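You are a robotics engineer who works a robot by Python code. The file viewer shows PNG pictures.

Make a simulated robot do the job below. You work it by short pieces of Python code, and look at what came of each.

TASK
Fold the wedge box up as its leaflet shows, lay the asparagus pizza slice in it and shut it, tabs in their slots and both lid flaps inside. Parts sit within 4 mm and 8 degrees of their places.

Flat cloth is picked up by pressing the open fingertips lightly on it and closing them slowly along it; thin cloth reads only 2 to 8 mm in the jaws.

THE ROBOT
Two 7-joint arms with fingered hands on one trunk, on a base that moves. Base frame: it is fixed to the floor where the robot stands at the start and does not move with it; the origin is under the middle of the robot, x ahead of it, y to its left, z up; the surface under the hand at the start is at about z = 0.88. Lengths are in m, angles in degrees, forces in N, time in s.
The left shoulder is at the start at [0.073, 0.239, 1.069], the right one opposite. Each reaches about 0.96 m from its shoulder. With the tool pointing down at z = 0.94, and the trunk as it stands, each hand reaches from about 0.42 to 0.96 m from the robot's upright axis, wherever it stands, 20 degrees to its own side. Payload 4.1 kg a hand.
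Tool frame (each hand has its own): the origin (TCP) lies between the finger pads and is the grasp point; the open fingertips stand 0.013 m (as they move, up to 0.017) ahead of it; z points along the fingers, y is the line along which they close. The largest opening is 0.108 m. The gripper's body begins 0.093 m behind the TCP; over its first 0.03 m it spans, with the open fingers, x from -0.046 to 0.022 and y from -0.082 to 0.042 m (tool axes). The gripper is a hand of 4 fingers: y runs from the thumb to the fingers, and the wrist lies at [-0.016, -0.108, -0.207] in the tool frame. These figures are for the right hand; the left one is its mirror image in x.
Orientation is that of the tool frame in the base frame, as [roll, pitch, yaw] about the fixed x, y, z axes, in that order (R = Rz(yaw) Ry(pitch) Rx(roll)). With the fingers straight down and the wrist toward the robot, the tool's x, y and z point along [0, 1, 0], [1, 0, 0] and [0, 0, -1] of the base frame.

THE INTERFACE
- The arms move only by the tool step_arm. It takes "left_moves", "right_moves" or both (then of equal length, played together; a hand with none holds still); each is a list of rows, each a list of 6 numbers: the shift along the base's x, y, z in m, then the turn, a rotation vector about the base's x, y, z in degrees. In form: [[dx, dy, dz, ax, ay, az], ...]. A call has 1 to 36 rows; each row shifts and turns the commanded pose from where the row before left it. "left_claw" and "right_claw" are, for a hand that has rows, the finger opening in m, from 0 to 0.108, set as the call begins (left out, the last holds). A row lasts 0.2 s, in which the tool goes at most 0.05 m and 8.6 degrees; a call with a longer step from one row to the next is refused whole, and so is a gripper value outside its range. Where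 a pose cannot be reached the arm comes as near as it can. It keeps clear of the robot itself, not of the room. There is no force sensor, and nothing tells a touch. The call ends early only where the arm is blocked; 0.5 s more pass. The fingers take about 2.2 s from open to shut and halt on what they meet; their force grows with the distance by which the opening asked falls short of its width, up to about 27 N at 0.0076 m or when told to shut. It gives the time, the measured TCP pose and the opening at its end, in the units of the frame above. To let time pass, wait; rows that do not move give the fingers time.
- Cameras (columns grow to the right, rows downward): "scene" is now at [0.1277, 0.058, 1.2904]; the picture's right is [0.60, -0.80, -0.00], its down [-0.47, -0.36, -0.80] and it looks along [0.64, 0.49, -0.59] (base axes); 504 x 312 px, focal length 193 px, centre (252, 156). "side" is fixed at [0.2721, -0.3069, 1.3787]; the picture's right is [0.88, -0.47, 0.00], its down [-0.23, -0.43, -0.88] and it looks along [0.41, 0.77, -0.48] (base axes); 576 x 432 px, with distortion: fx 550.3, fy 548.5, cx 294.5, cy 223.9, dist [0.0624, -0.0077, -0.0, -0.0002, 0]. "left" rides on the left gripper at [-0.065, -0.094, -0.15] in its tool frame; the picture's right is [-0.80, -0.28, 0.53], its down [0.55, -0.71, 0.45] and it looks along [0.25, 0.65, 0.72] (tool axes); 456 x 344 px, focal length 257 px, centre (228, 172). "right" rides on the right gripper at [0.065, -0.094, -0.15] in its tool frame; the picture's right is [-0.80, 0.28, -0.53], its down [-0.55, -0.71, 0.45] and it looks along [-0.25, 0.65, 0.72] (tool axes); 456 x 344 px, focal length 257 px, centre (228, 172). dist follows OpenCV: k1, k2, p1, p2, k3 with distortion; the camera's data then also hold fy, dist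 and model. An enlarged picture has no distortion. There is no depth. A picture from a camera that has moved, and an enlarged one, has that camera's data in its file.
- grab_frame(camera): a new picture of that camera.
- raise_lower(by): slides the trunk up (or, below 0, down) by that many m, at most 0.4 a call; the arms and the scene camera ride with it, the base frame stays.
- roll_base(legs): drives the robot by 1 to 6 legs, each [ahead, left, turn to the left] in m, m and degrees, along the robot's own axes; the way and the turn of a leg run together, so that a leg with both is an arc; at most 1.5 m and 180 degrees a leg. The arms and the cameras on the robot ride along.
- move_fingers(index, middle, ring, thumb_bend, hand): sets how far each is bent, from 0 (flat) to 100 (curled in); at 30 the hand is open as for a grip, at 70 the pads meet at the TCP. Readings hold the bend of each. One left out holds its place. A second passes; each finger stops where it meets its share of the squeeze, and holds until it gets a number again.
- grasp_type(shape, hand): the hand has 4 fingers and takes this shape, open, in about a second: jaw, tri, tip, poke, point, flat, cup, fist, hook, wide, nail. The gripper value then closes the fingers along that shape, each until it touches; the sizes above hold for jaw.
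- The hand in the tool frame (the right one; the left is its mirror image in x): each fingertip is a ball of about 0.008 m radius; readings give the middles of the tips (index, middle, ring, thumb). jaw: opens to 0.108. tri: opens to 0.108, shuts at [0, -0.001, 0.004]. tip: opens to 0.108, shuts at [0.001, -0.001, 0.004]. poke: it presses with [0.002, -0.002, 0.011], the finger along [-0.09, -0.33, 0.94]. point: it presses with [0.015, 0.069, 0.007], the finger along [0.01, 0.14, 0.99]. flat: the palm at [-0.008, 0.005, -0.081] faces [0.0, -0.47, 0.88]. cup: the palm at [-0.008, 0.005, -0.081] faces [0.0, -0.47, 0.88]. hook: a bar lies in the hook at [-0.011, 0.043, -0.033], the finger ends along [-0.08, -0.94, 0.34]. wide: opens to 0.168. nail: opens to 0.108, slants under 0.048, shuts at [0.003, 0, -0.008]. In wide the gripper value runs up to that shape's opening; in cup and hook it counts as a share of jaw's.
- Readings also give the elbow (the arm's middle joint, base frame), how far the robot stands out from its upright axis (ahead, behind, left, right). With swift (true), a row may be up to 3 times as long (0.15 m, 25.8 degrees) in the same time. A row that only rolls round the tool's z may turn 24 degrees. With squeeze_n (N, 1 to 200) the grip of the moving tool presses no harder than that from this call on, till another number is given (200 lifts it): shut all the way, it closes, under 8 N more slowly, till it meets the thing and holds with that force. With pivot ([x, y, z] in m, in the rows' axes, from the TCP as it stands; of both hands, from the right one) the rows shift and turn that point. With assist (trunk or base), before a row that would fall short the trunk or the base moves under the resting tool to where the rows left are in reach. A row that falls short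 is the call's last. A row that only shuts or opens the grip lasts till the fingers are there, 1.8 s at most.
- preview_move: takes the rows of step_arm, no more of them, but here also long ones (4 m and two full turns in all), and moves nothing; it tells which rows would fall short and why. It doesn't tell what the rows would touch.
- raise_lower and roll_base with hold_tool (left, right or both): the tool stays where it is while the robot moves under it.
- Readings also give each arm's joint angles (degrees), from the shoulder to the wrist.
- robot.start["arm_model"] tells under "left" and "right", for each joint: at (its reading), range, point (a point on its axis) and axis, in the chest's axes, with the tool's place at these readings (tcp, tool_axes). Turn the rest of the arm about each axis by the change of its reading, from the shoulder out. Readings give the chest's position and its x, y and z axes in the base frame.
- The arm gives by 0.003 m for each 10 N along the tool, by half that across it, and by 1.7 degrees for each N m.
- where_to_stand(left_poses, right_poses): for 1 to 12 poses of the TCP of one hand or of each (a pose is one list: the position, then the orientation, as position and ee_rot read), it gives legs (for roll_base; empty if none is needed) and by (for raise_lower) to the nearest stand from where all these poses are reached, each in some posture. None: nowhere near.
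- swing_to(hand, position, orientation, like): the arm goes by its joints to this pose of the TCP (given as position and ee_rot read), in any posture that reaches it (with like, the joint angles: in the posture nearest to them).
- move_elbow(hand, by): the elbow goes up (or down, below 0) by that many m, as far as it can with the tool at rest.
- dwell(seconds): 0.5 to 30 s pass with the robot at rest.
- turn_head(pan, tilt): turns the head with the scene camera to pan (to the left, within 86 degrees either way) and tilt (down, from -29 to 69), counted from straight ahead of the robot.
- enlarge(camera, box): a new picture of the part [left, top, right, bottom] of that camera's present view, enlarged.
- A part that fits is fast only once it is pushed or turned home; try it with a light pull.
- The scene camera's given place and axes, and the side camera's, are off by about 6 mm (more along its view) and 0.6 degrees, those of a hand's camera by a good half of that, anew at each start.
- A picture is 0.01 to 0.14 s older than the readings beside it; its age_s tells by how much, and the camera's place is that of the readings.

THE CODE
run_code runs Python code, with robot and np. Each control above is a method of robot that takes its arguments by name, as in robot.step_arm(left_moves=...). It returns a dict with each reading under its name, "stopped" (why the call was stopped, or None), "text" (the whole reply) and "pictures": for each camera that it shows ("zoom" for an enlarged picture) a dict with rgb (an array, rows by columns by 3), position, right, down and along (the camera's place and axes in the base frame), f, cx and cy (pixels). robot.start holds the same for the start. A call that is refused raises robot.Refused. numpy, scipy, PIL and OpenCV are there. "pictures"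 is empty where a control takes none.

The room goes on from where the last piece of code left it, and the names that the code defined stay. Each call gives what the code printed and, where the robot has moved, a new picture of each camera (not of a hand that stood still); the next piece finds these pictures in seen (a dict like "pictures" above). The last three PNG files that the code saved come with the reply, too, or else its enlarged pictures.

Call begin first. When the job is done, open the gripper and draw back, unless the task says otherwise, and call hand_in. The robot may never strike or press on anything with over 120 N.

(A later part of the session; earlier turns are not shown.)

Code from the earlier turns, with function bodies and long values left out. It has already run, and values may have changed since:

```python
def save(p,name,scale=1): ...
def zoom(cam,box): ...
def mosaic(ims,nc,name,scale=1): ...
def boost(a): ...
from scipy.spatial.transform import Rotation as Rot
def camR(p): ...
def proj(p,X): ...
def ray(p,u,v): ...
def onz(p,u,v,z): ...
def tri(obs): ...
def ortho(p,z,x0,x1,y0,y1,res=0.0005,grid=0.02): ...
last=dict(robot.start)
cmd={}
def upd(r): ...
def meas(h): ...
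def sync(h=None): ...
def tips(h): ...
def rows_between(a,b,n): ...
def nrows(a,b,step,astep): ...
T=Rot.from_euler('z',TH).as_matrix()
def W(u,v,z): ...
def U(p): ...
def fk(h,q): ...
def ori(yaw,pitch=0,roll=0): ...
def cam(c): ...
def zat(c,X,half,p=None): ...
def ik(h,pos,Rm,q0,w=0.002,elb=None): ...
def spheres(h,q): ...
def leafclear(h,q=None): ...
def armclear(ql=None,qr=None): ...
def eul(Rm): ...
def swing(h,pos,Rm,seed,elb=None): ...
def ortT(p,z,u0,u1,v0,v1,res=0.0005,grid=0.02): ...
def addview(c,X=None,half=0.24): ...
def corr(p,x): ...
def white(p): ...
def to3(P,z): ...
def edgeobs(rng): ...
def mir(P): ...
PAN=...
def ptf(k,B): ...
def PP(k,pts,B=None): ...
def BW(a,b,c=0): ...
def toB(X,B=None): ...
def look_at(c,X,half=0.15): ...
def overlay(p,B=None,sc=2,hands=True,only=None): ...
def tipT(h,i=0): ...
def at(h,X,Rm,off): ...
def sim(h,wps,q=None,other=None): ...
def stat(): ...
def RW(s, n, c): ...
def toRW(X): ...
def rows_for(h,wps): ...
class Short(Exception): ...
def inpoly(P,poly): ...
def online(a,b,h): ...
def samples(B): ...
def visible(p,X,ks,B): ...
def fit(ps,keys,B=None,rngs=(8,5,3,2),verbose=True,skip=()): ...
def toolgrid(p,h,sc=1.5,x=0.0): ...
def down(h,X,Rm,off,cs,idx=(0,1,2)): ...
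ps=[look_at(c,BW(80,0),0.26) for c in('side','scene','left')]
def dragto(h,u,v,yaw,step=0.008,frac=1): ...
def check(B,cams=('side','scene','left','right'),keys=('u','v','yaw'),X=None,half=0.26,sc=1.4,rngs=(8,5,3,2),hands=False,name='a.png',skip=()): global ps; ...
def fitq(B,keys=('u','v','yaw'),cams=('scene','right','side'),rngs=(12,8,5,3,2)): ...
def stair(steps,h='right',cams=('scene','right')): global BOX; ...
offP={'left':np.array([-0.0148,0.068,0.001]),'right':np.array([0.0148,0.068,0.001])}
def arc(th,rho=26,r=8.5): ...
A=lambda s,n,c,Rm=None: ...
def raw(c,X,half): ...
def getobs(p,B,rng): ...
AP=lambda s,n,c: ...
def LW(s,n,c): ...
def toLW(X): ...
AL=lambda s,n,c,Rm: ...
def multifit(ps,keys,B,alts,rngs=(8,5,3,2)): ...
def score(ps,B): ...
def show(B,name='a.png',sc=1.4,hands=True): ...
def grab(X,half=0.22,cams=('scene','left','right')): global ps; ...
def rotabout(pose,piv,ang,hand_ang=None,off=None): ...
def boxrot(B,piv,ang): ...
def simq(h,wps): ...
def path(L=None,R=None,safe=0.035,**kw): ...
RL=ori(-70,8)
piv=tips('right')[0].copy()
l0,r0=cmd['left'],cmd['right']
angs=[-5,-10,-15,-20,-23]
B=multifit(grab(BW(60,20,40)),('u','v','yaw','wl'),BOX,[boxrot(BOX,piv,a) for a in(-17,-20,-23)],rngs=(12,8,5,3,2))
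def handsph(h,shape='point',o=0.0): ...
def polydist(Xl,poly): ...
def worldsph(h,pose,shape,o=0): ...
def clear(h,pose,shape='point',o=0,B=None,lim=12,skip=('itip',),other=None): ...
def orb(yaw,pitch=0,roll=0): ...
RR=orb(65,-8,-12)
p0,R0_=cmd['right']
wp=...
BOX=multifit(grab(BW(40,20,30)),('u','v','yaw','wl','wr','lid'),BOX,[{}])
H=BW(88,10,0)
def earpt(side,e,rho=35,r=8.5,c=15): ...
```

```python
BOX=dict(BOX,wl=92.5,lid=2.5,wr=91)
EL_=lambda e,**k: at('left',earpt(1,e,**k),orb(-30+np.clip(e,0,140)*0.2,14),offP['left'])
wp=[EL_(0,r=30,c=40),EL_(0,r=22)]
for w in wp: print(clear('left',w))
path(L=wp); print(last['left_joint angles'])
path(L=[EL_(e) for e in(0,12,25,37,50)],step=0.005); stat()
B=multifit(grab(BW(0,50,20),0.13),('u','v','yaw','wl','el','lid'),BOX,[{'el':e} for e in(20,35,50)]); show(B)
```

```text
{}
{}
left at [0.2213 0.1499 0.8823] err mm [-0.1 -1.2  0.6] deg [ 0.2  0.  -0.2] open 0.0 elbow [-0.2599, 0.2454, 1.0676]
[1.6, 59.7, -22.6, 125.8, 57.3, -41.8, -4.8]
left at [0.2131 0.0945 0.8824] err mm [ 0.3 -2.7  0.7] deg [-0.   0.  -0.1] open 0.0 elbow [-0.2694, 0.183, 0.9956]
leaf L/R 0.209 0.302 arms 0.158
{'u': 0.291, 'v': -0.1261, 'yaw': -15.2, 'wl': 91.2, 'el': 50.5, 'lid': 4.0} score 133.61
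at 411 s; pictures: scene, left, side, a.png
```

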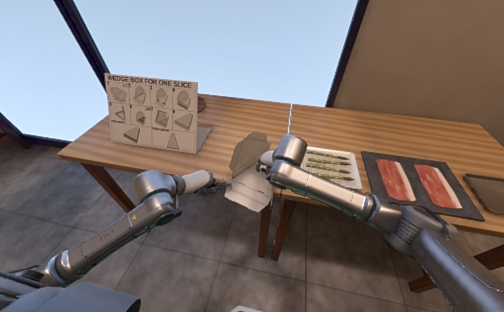

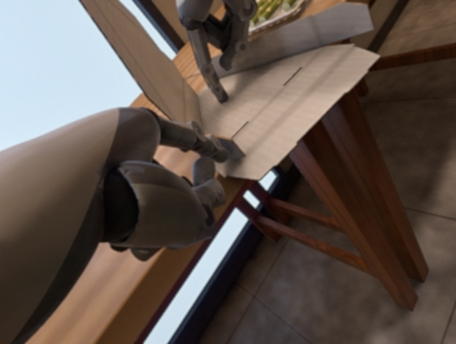

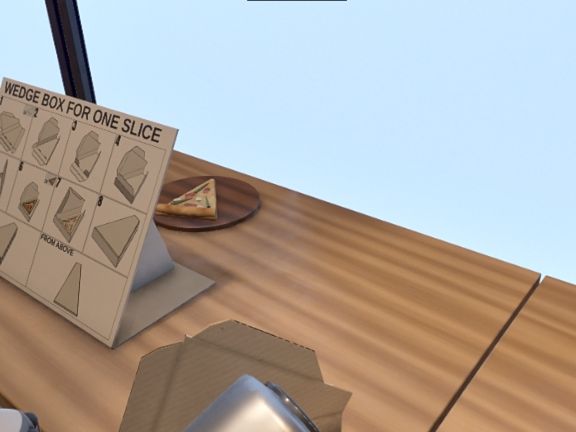

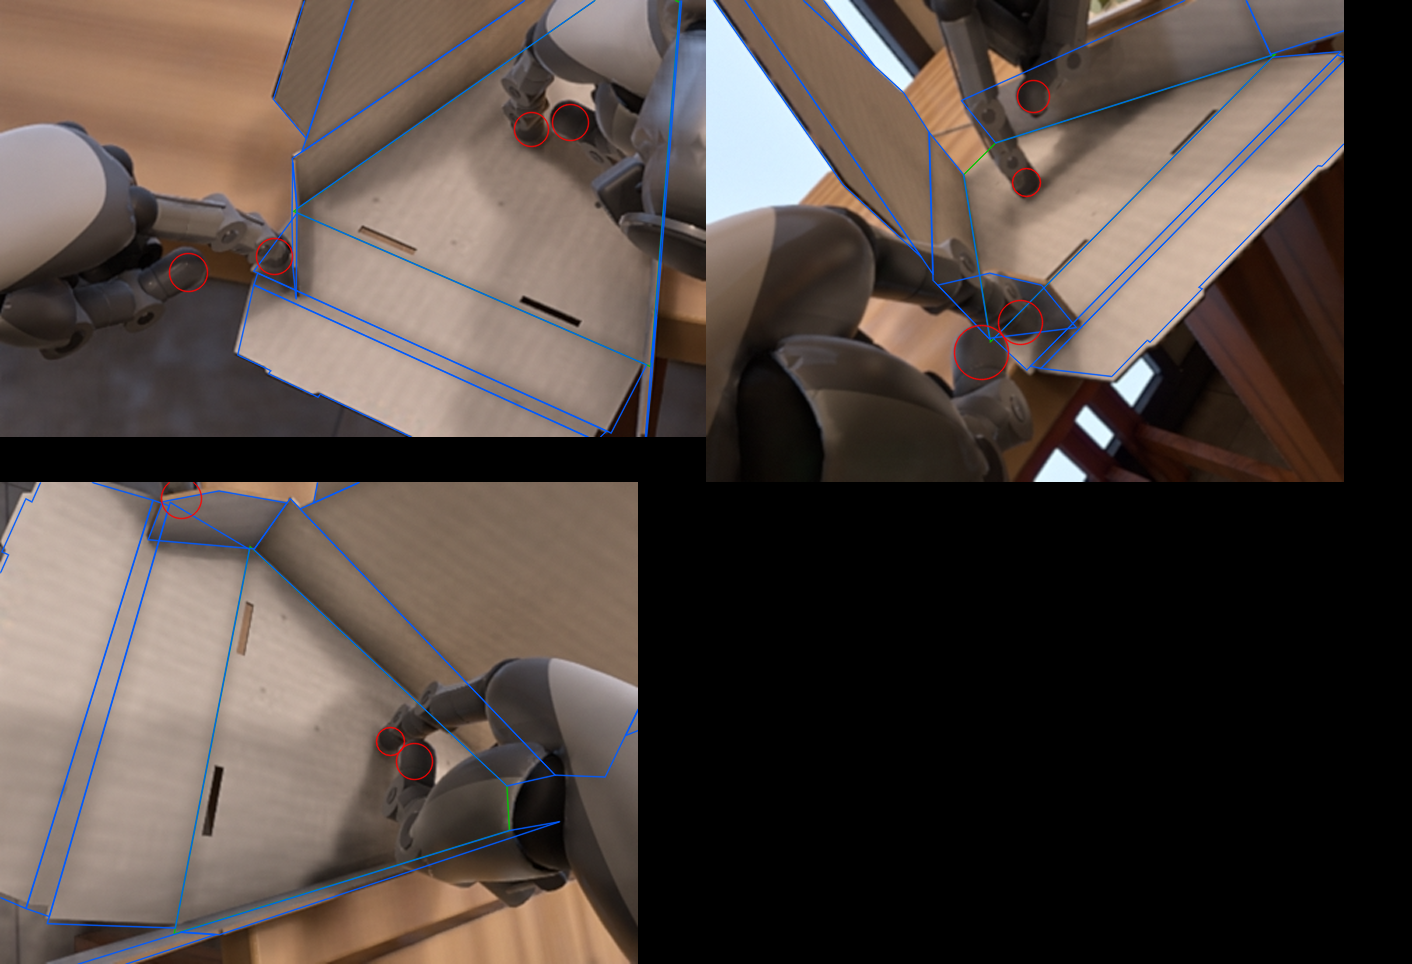

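```python
BOX=B
path(L=[EL_(e) for e in(62,75,88,100,112,125,138)],step=0.006); stat(); print(last['left_joint angles'],U(last['left_elbow']))
B=multifit(grab(BW(0,50,20),0.13),('u','v','yaw','wl','el','lid'),BOX,[{'el':e} for e in(125,138)]); show(B,'b.png')
path(L=[EL_(e) for e in(125,110,95,80,65)],step=0.008,quiet=True); upd(robot.dwell(seconds=0.7))
B=multifit(grab(BW(0,50,20),0.13),('u','v','yaw','wl','el','lid'),B,[{'el':e} for e in(85,95,105)]); show(B)
```

```text
left at [0.2558 0.0571 0.8834] err mm [ 1.6 -1.   1.7] deg [-0.   0.2 -0.1] open 0.0 elbow [-0.2106, 0.0916, 0.9233]
leaf L/R 0.227 0.301 arms 0.104
[-0.7, 27.0, -27.8, 131.9, 5.5, -68.4, 23.9] [-0.1586  0.1661  0.9233]
{'u': 0.291, 'v': -0.126, 'yaw': -14.4, 'wl': 89.3, 'el': 142.6, 'lid': 0.3} score 111.86
{'u': 0.291, 'v': -0.126, 'yaw': -15.1, 'wl': 85.8, 'el': 92.9, 'lid': 3.9} score 145.74
at 417 s; pictures: scene, left, side, b.png, a.png
```

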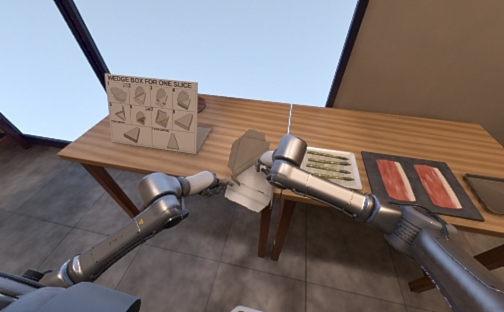

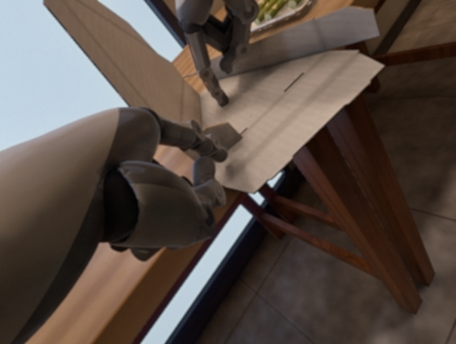

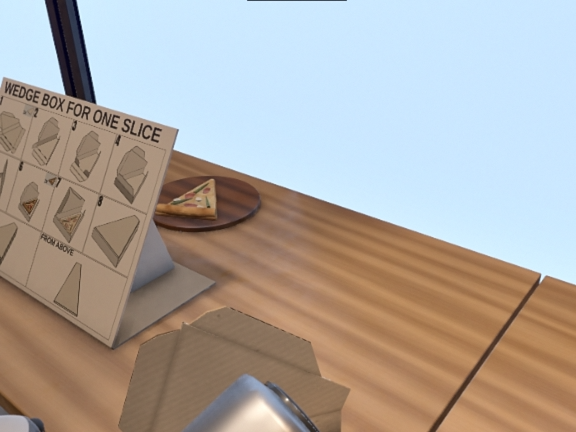

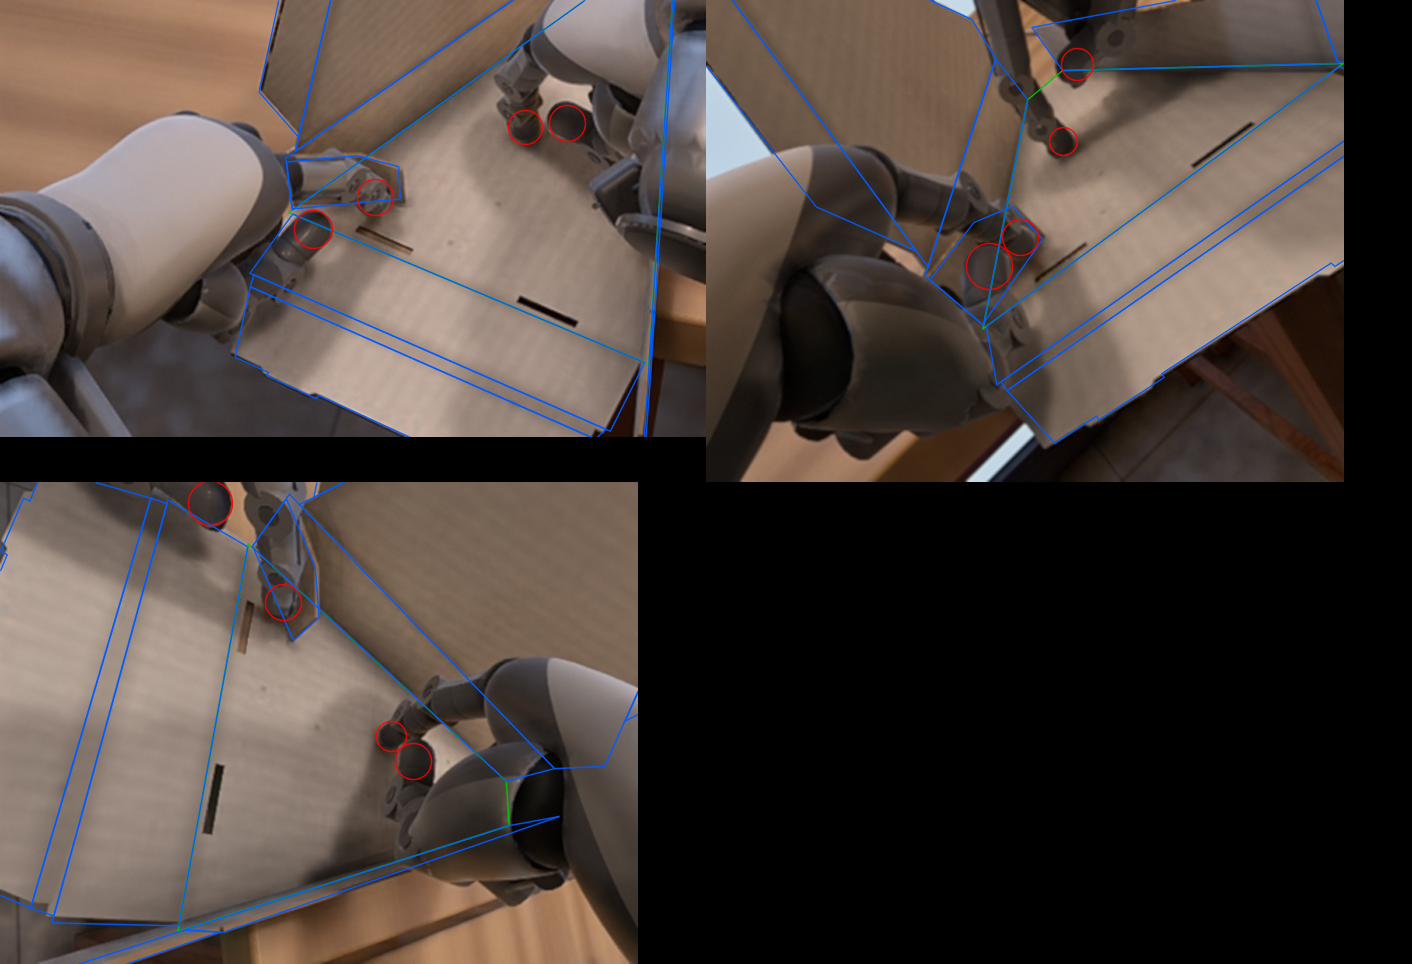

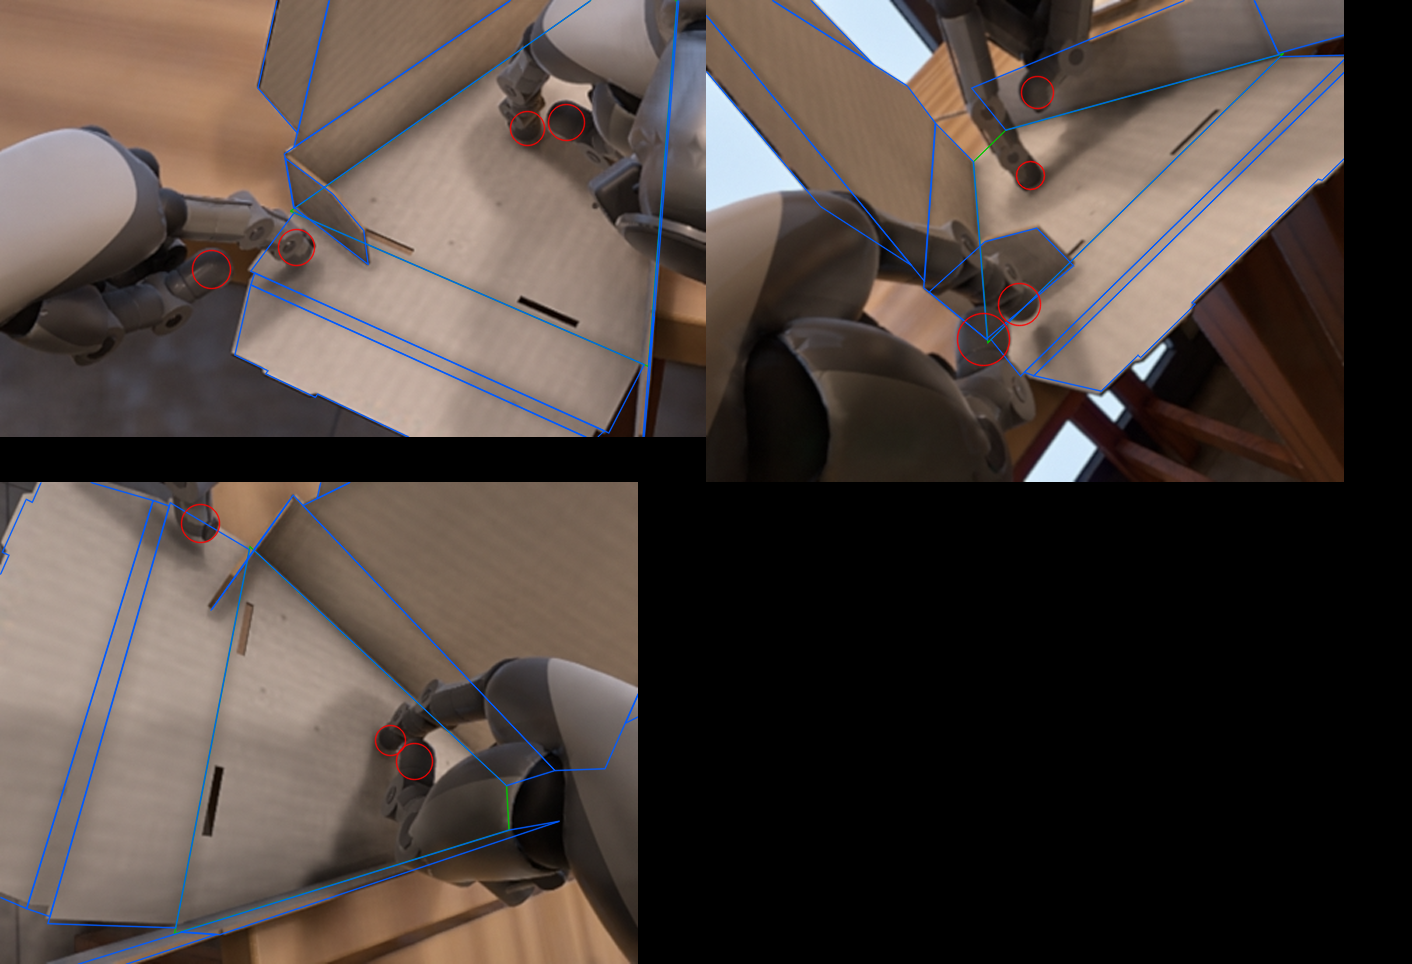

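```python
BOX=B
r=upd(robot.move_elbow(hand='left',by=0.15)); print(r['stopped'],last['left_joint angles'],U(last['left_elbow']))
path(L=[EL_(e,rho=37) for e in(80,95,110,125,138,148)],step=0.008,quiet=True); upd(robot.dwell(seconds=1.5))
path(L=[EL_(e,rho=37) for e in(135,120,105,90,75)],step=0.008,quiet=True); upd(robot.dwell(seconds=0.7))
B=multifit(grab(BW(0,50,20),0.13),('u','v','yaw','wl','el','lid'),B,[{'el':e} for e in(95,105)]); show(B); BOX=B
for y,p in[(-10,0),(0,3),(-25,0),(-10,8)]:
    print(y,p,[clear('left',at('left',earpt(-1,e,c=22),orb(y,p),offP['left']),B=dict(BOX,er=e),other=('right',cmd['right'],'point')) for e in(0,45,90,120,148)])
sim('left',[at('left',earpt(-1,e,c=22),orb(-10,3),offP['left']) for e in(0,90,148)])
```

```text
None [14.0, 69.2, -56.1, 131.0, 3.5, -36.8, 57.1] [-0.0998  0.3497  1.1215]
{'u': 0.292, 'v': -0.1244, 'yaw': -15.8, 'wl': 82.1, 'el': 104.4, 'lid': 2.7} score 135.64
-10 0 [{'er': ('index', 3), 'hand': ('palm', 'cam', 13)}, {'er': ('index', 3), 'hand': ('palm', 'cam', 22)}, {'er': ('index', 4)}, {'er': ('index', 4)}, {'er': ('index', 3), 'hand': ('index', 'thumb', 27)}]
0 3 [{'er': ('index', 3), 'hand': ('palm', 'cam', 19)}, {'er': ('index', 4), 'hand': ('palm', 'cam', 24)}, {'er': ('index', 4)}, {'er': ('index', 4)}, {'er': ('index', 4), 'hand': ('palm', 'cam', 20)}]
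-25 0 [{'er': ('index', 2), 'hand': ('palm', 'cam', 12)}, {'er': ('index', 3), 'hand': ('palm', 'cam', 25)}, {'er': ('index', 3)}, {'er': ('index', 4)}, {'er': ('index', 3), 'hand': ('index', 'thumb', 26)}]
-10 8 [{'er': ('index', 2), 'hand': ('palm', 'cam', 25)}, {'er': ('index', 4)}, {'er': ('index', 6)}, {'er': ('index', 5)}, {'er': ('index', 5)}]
sim left [ 31.  46. -63. 134.  14. -76.  59.] err 0.0 leaf 0.252 arms 0.002
at 426 s; pictures: scene, left, side, a.png
```

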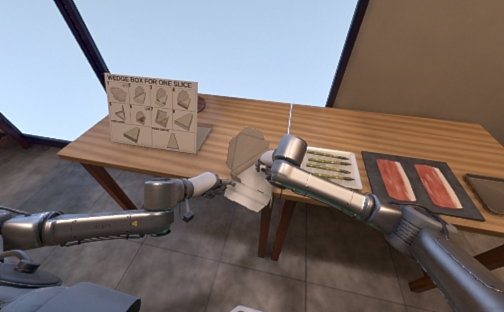

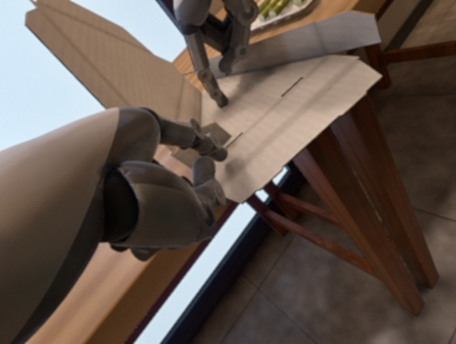

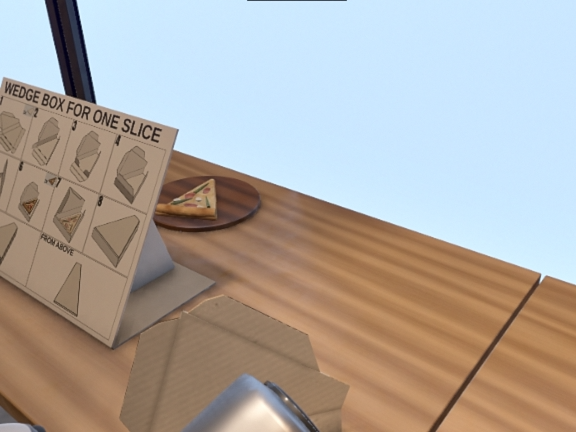

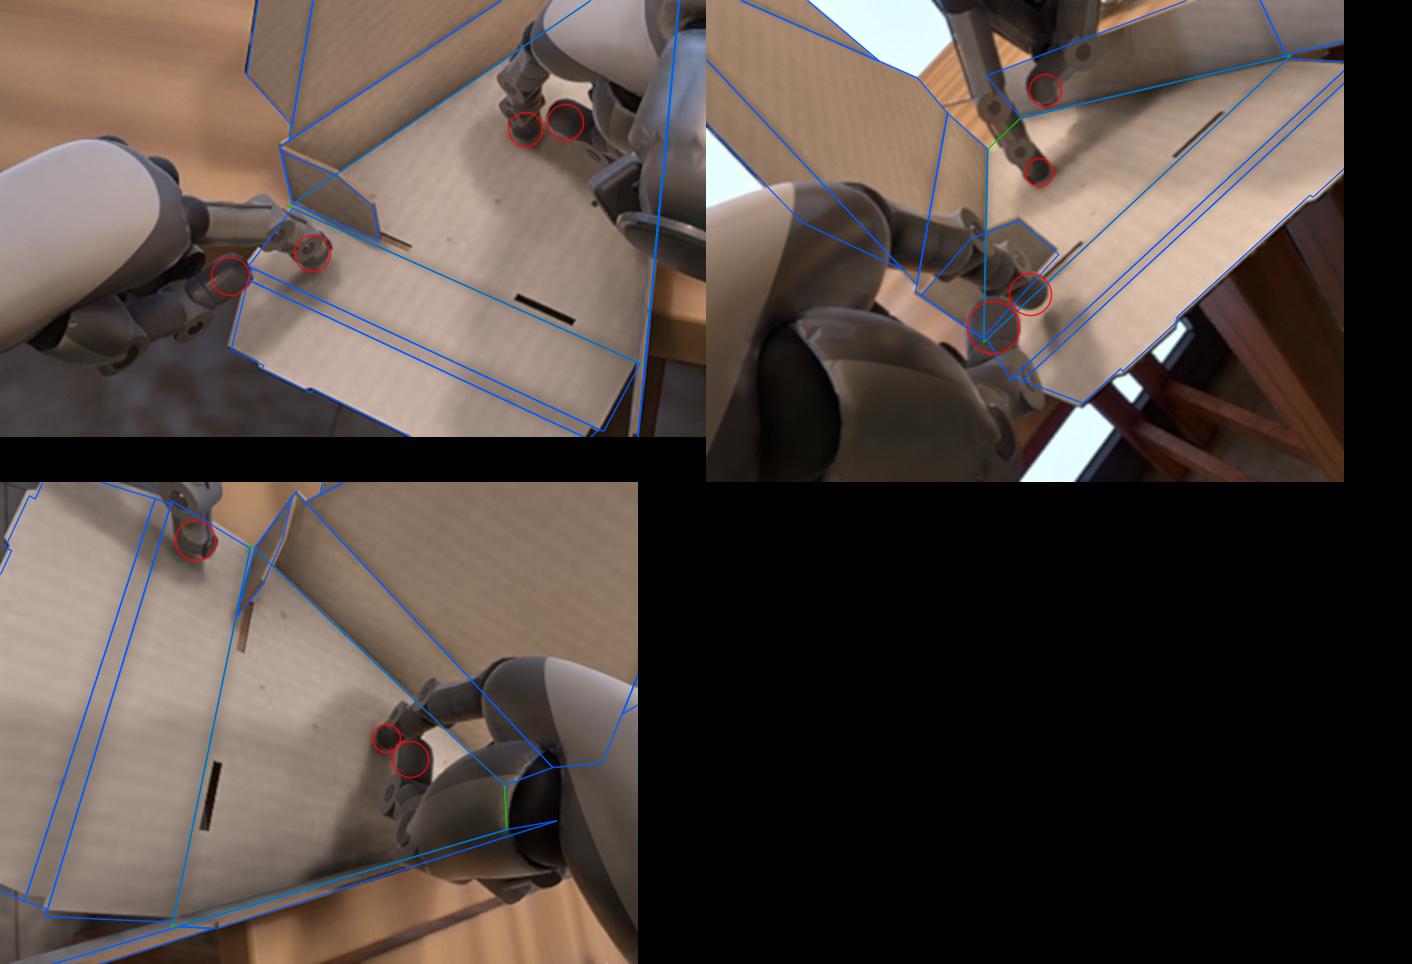

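```python
ER_=lambda e,c=20,**k: at('left',earpt(-1,e,c=c,**k),orb(-10,9),offP['left'])
wp=[at('left',BW(-50,60,60),orb(-12,12),offP['left']),ER_(0,r=20,c=60,rho=37),ER_(0,r=20,rho=37)]
for w in wp: print(clear('left',w,other=('right',cmd['right'],'point')))
path(L=wp); stat()
path(L=[ER_(e,rho=37) for e in(0,12,25,37,50,62,75,88,100,112,125,136,146)],step=0.006); upd(robot.dwell(seconds=1.5))
B=multifit(grab(BW(0,-50,20),0.13),('u','v','yaw','wr','er'),BOX,[{'er':e} for e in(135,146)]); show(B,'b.png')
path(L=[ER_(e,rho=37) for e in(135,120,105,90,75)]+[at('left',BW(-60,0,60),orb(-10,5),offP['left'])],step=0.01,quiet=True); upd(robot.dwell(seconds=0.7))
B=multifit(grab(BW(0,0,20),0.15),('u','v','yaw','wr','er','wl','el'),B,[{'er':e,'wr':w} for e in(95,105) for w in(82,90)]); show(B)
```

```text
{}
{'hand': ('mid', 'cam', -5)}
{'er': ('index', 11)}
left at [ 0.2407 -0.1039  0.893 ] err mm [ 1.5 -0.5  0.4] deg [ 0.2 -0.1 -0.3] open 0.0 elbow [-0.0102, 0.2362, 1.0851]
leaf L/R 0.32 0.3 arms 0.008
left at [ 0.2751 -0.0341  0.8928] err mm [ 0.6 -1.4  0.2] deg [ 0.1 -0.1 -0.3] open 0.1035 elbow [-0.0369, 0.2731, 1.1338]
{'u': 0.2893, 'v': -0.1253, 'yaw': -15.5, 'wr': 101.6, 'er': 158.2} score 32.0
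{'u': 0.2983, 'v': -0.1203, 'yaw': -15.8, 'wr': 78.5, 'er': 70.1, 'wl': 83.6, 'el': 94.4} score 27.26
at 440 s; pictures: scene, right, left, side, b.png, a.png
```

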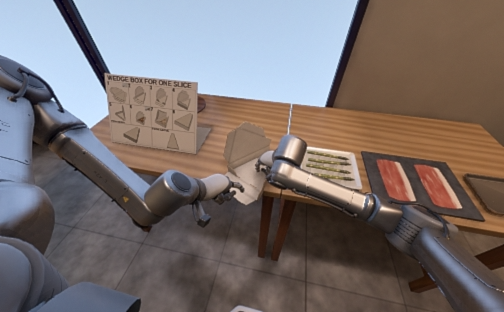

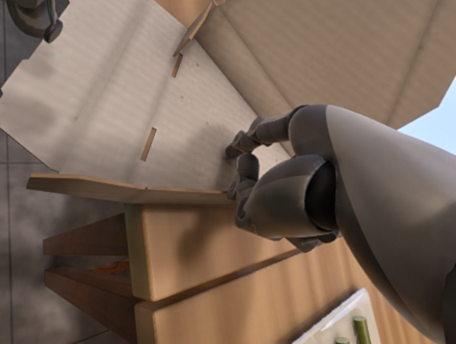

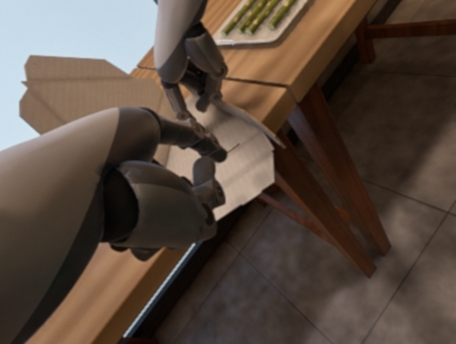

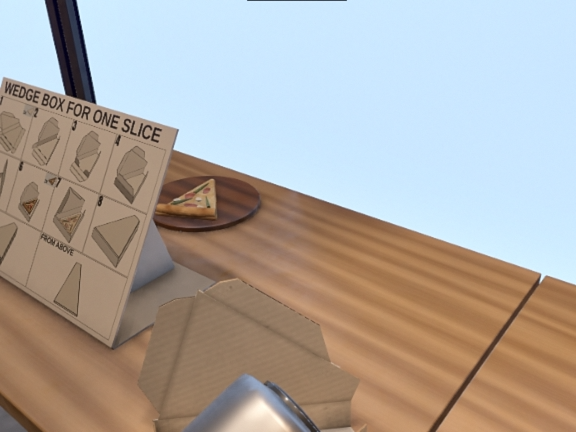

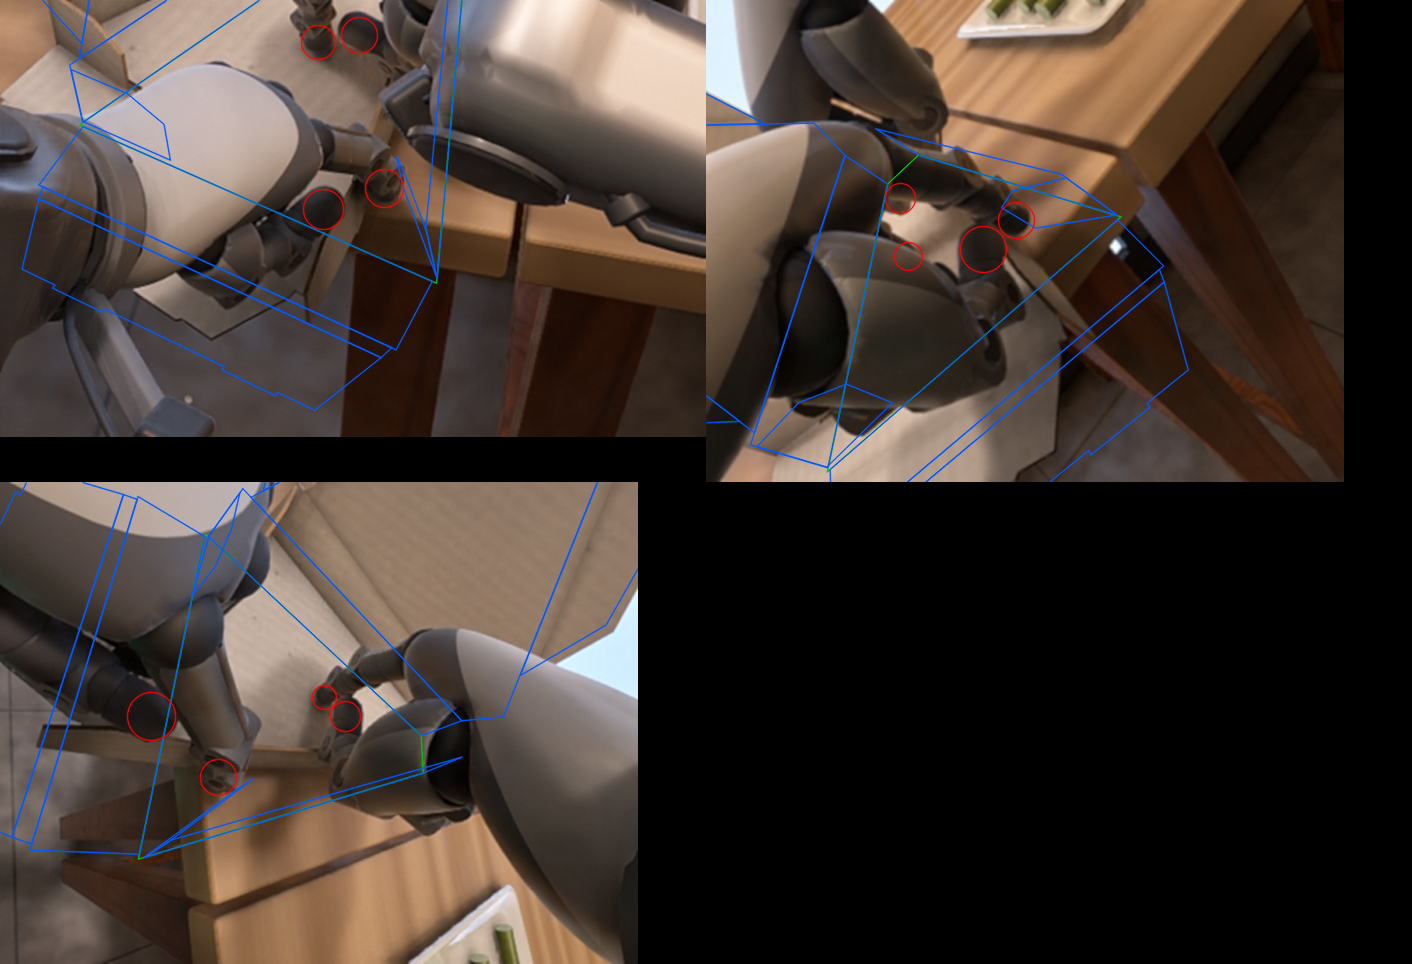

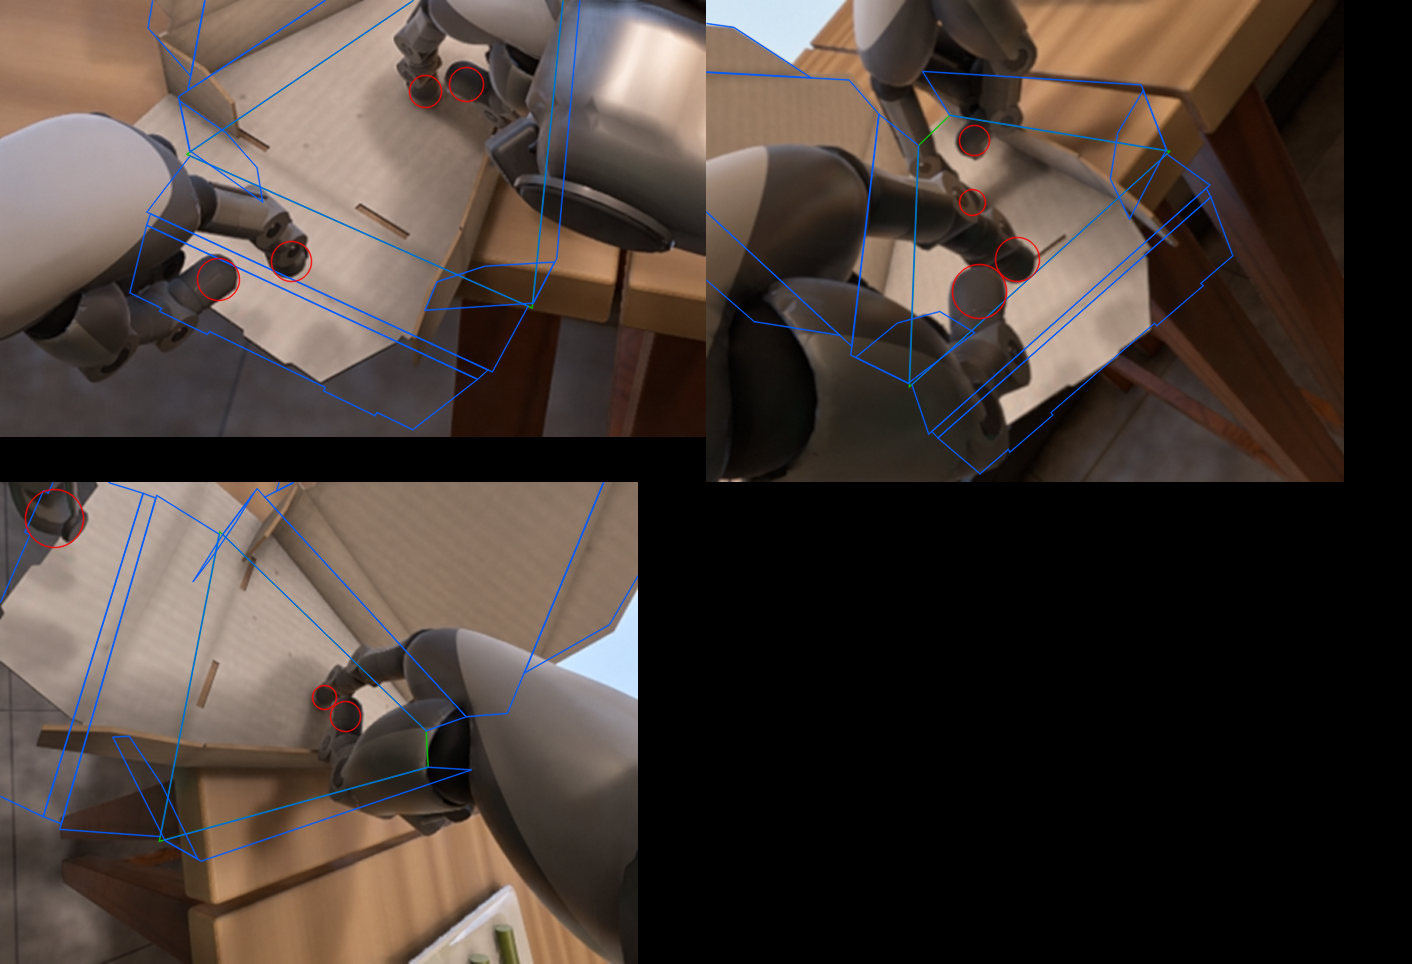

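```python
def posefrom(p,pairs,B):
    A_=np.array([a for a,_ in pairs],float)/1000; X=np.array([U(onz(p,*uv,0.883))[:2] for _,uv in pairs])
    a0,x0=A_-A_.mean(0),X-X.mean(0); th=np.arctan2((a0[:,0]*x0[:,1]-a0[:,1]*x0[:,0]).sum(),(a0*x0).sum())
    o=X.mean(0)-np.array([[np.cos(th),-np.sin(th)],[np.sin(th),np.cos(th)]])@A_.mean(0)
    return dict(B,u=float(o[0]),v=float(o[1]),yaw=float(np.degrees(th)))
B=posefrom(ps[0],[((5,40),(252/1.4,139/1.4)),((5,-40),(382/1.4,220/1.4))],dict(BOX,er=15,wr=92)); print(B)
B=multifit(grab(BW(0,0,20),0.2),('u','v','yaw','wr','er','wl','el','lid'),B,[{'er':e,'wr':w} for e in(10,20) for w in(88,96)]); show(B); BOX=B
save(look_at('right',BW(-20,-88,5),0.05),'b.png',2.5)
```

```text
{'u': 0.3162195186834414, 'v': -0.09577148152598851, 'yaw': -24.84534035146686, 'z': 0.8822, 'rx': 0, 'ry': 0, 'wl': 82.11190157305275, 'wr': 92, 'el': 104.36535783792077, 'er': 15, 'lid': 2.7299507961262153, 'fs': 0.0, 'fe': 0, 'end': 0.0, 'sp': 0.0, 'inn': 0.0}
{'u': 0.3163, 'v': -0.0947, 'yaw': -24.8, 'wr': 95.8, 'er': 7.9, 'wl': 81.0, 'el': 104.6, 'lid': 5.0} score 151.45
at 440 s; pictures: a.png, b.png
```

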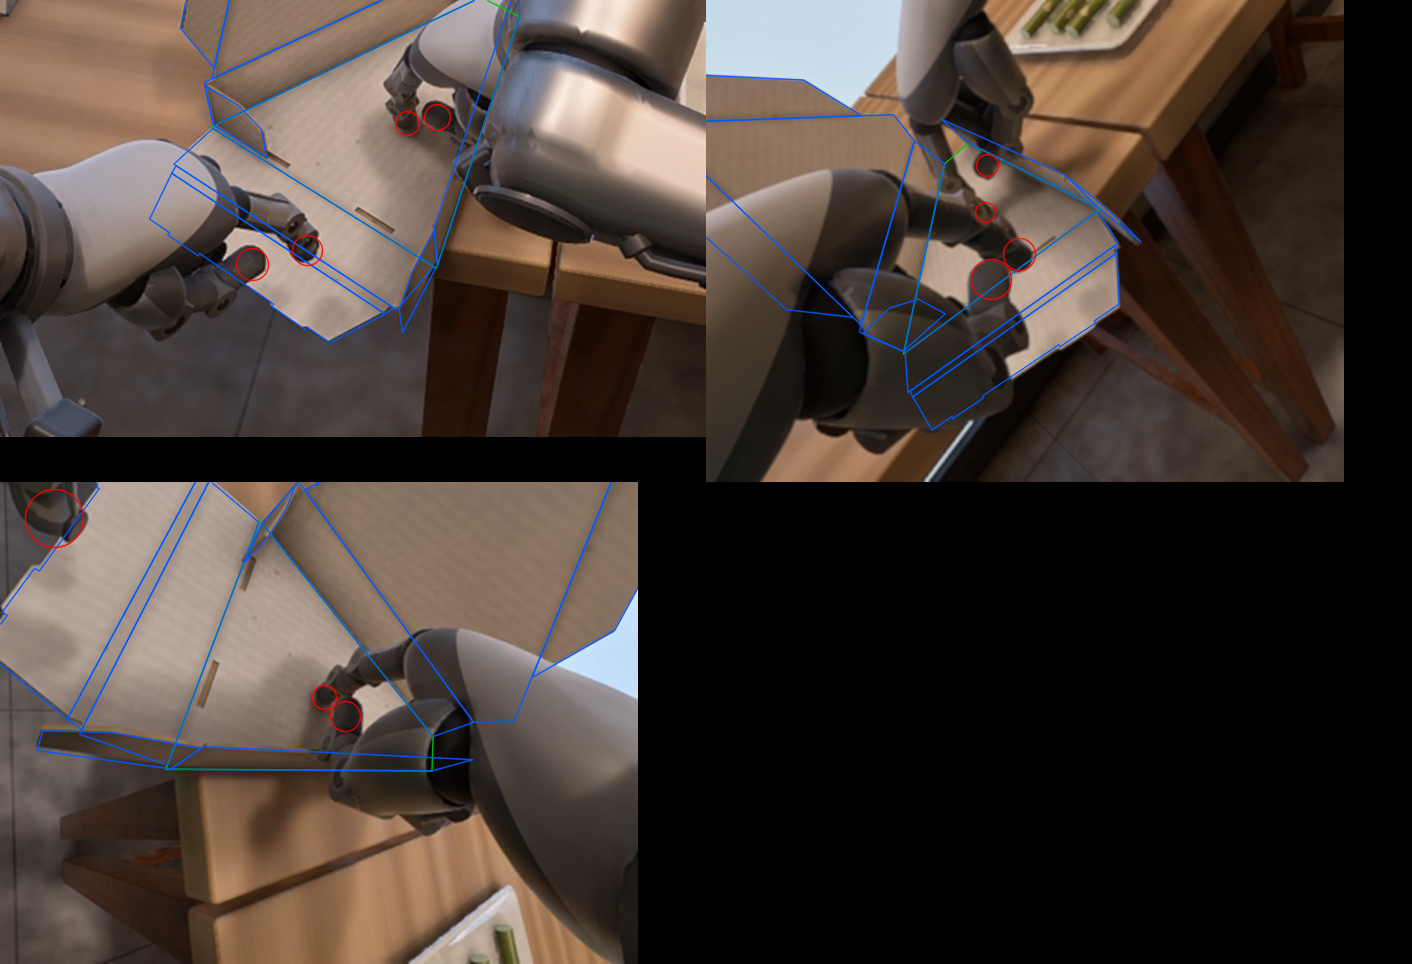

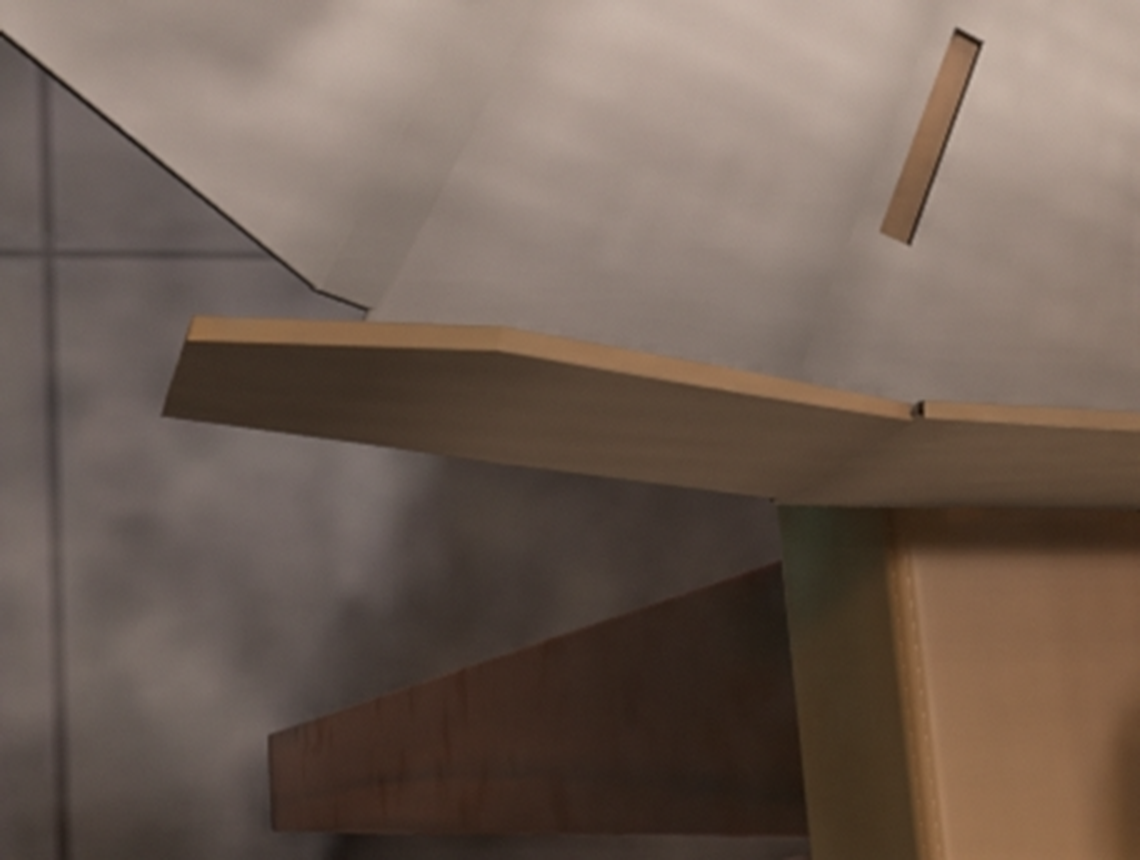

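```python
def gopath(h,wps,shape='point',o=0,B=None,minc=0,skip=('itip','index'),other=None,**kw):
    """path with clearance check on interpolated poses"""
    cur=cmd[h]; oth='left' if h=='right' else 'right'; other=other or (oth,cmd[oth],'point'); worst={}
    for w in wps:
        n=nrows(cur,w,0.008,4); rv=Rot.from_matrix(w[1]@cur[1].T).as_rotvec()
        for t in np.arange(1,n+1)/n:
            for k,v in clear(h,(cur[0]+(w[0]-cur[0])*t,Rot.from_rotvec(rv*t).as_matrix()@cur[1]),shape,o,B,skip=skip,other=other).items():
                if k not in worst or v[-1]<worst[k][-1]: worst[k]=v
        cur=w
    print('closest',worst)
    if any(v[-1]<(10 if k=='hand' else minc) for k,v in worst.items()): raise Short('too close')
    return path(**{h[0].upper():wps},**kw)
path(R=[(cmd['right'][0]+[0,0,0.025],cmd['right'][1])],quiet=True)
RR=orb(80,-12,-14); H=BW(90,6,0)
gopath('right',[at('right',H+[0,0,0.025],RR,offP['right'])]); down('right',H,RR,offP['right'],[7,1],idx=(0,))
print(clear('right',cmd['right']))
RLw=orb(-25,0)
gopath('left',[at('left',RW(14,-22,60),RLw,offP['left']),at('left',RW(14,-22,27),RLw,offP['left'])])
gopath('left',[at('left',RW(14,-10,27),RLw,offP['left']),at('left',RW(14,1,28),RLw,offP['left'])],B=dict(BOX,wr=70),step=0.004)
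B=multifit(grab(BW(10,-60,20),0.13),('u','v','yaw','wr','er'),BOX,[{'wr':w} for w in(68,78)]); show(B,'b.png')
gopath('left',[at('left',RW(14,-22,28),RLw,offP['left'])],step=0.006); upd(robot.dwell(seconds=0.5))
B=multifit(grab(BW(10,-60,20),0.13),('u','v','yaw','wr','er'),B,[{'wr':w} for w in(82,90)]); show(B)
```

```text
closest {}
right at [ 0.4188 -0.0287  0.9268] err mm [0.2 0.2 1. ] deg [-0.3  0.1  0.3] open 0.0 elbow [0.3568, -0.421, 1.0938]
7 [9.1] [3.4 0.1 1.4]
1 [6.9] [-1.4 -0.1  3.7]
{'floor': ('index', 10), 'wr': ('thumb', 4)}
closest {}
left at [0.2832 0.0171 0.9119] err mm [ 3.  -0.7  1.7] deg [ 0.3 -0.1 -0.3] open 0.1036 elbow [0.0259, 0.2745, 1.3368]
closest {}
left at [ 0.2886 -0.0047  0.9126] err mm [ 1.6 -0.5  1.4] deg [ 0.3 -0.1 -0.2] open 0.0 elbow [0.0386, 0.2661, 1.3363]
{'u': 0.316, 'v': -0.0929, 'yaw': -24.8, 'wr': 63.4, 'er': 8.4} score 78.98
closest {}
left at [0.2829 0.0164 0.9122] err mm [ 2.7 -1.4  1. ] deg [ 0.2 -0.2 -0.3] open 0.1037 elbow [0.0245, 0.2763, 1.3371]
{'u': 0.3159, 'v': -0.0942, 'yaw': -25.4, 'wr': 80.6, 'er': 9.1} score 104.81
at 448 s; pictures: scene, right, left, side, b.png, a.png
```

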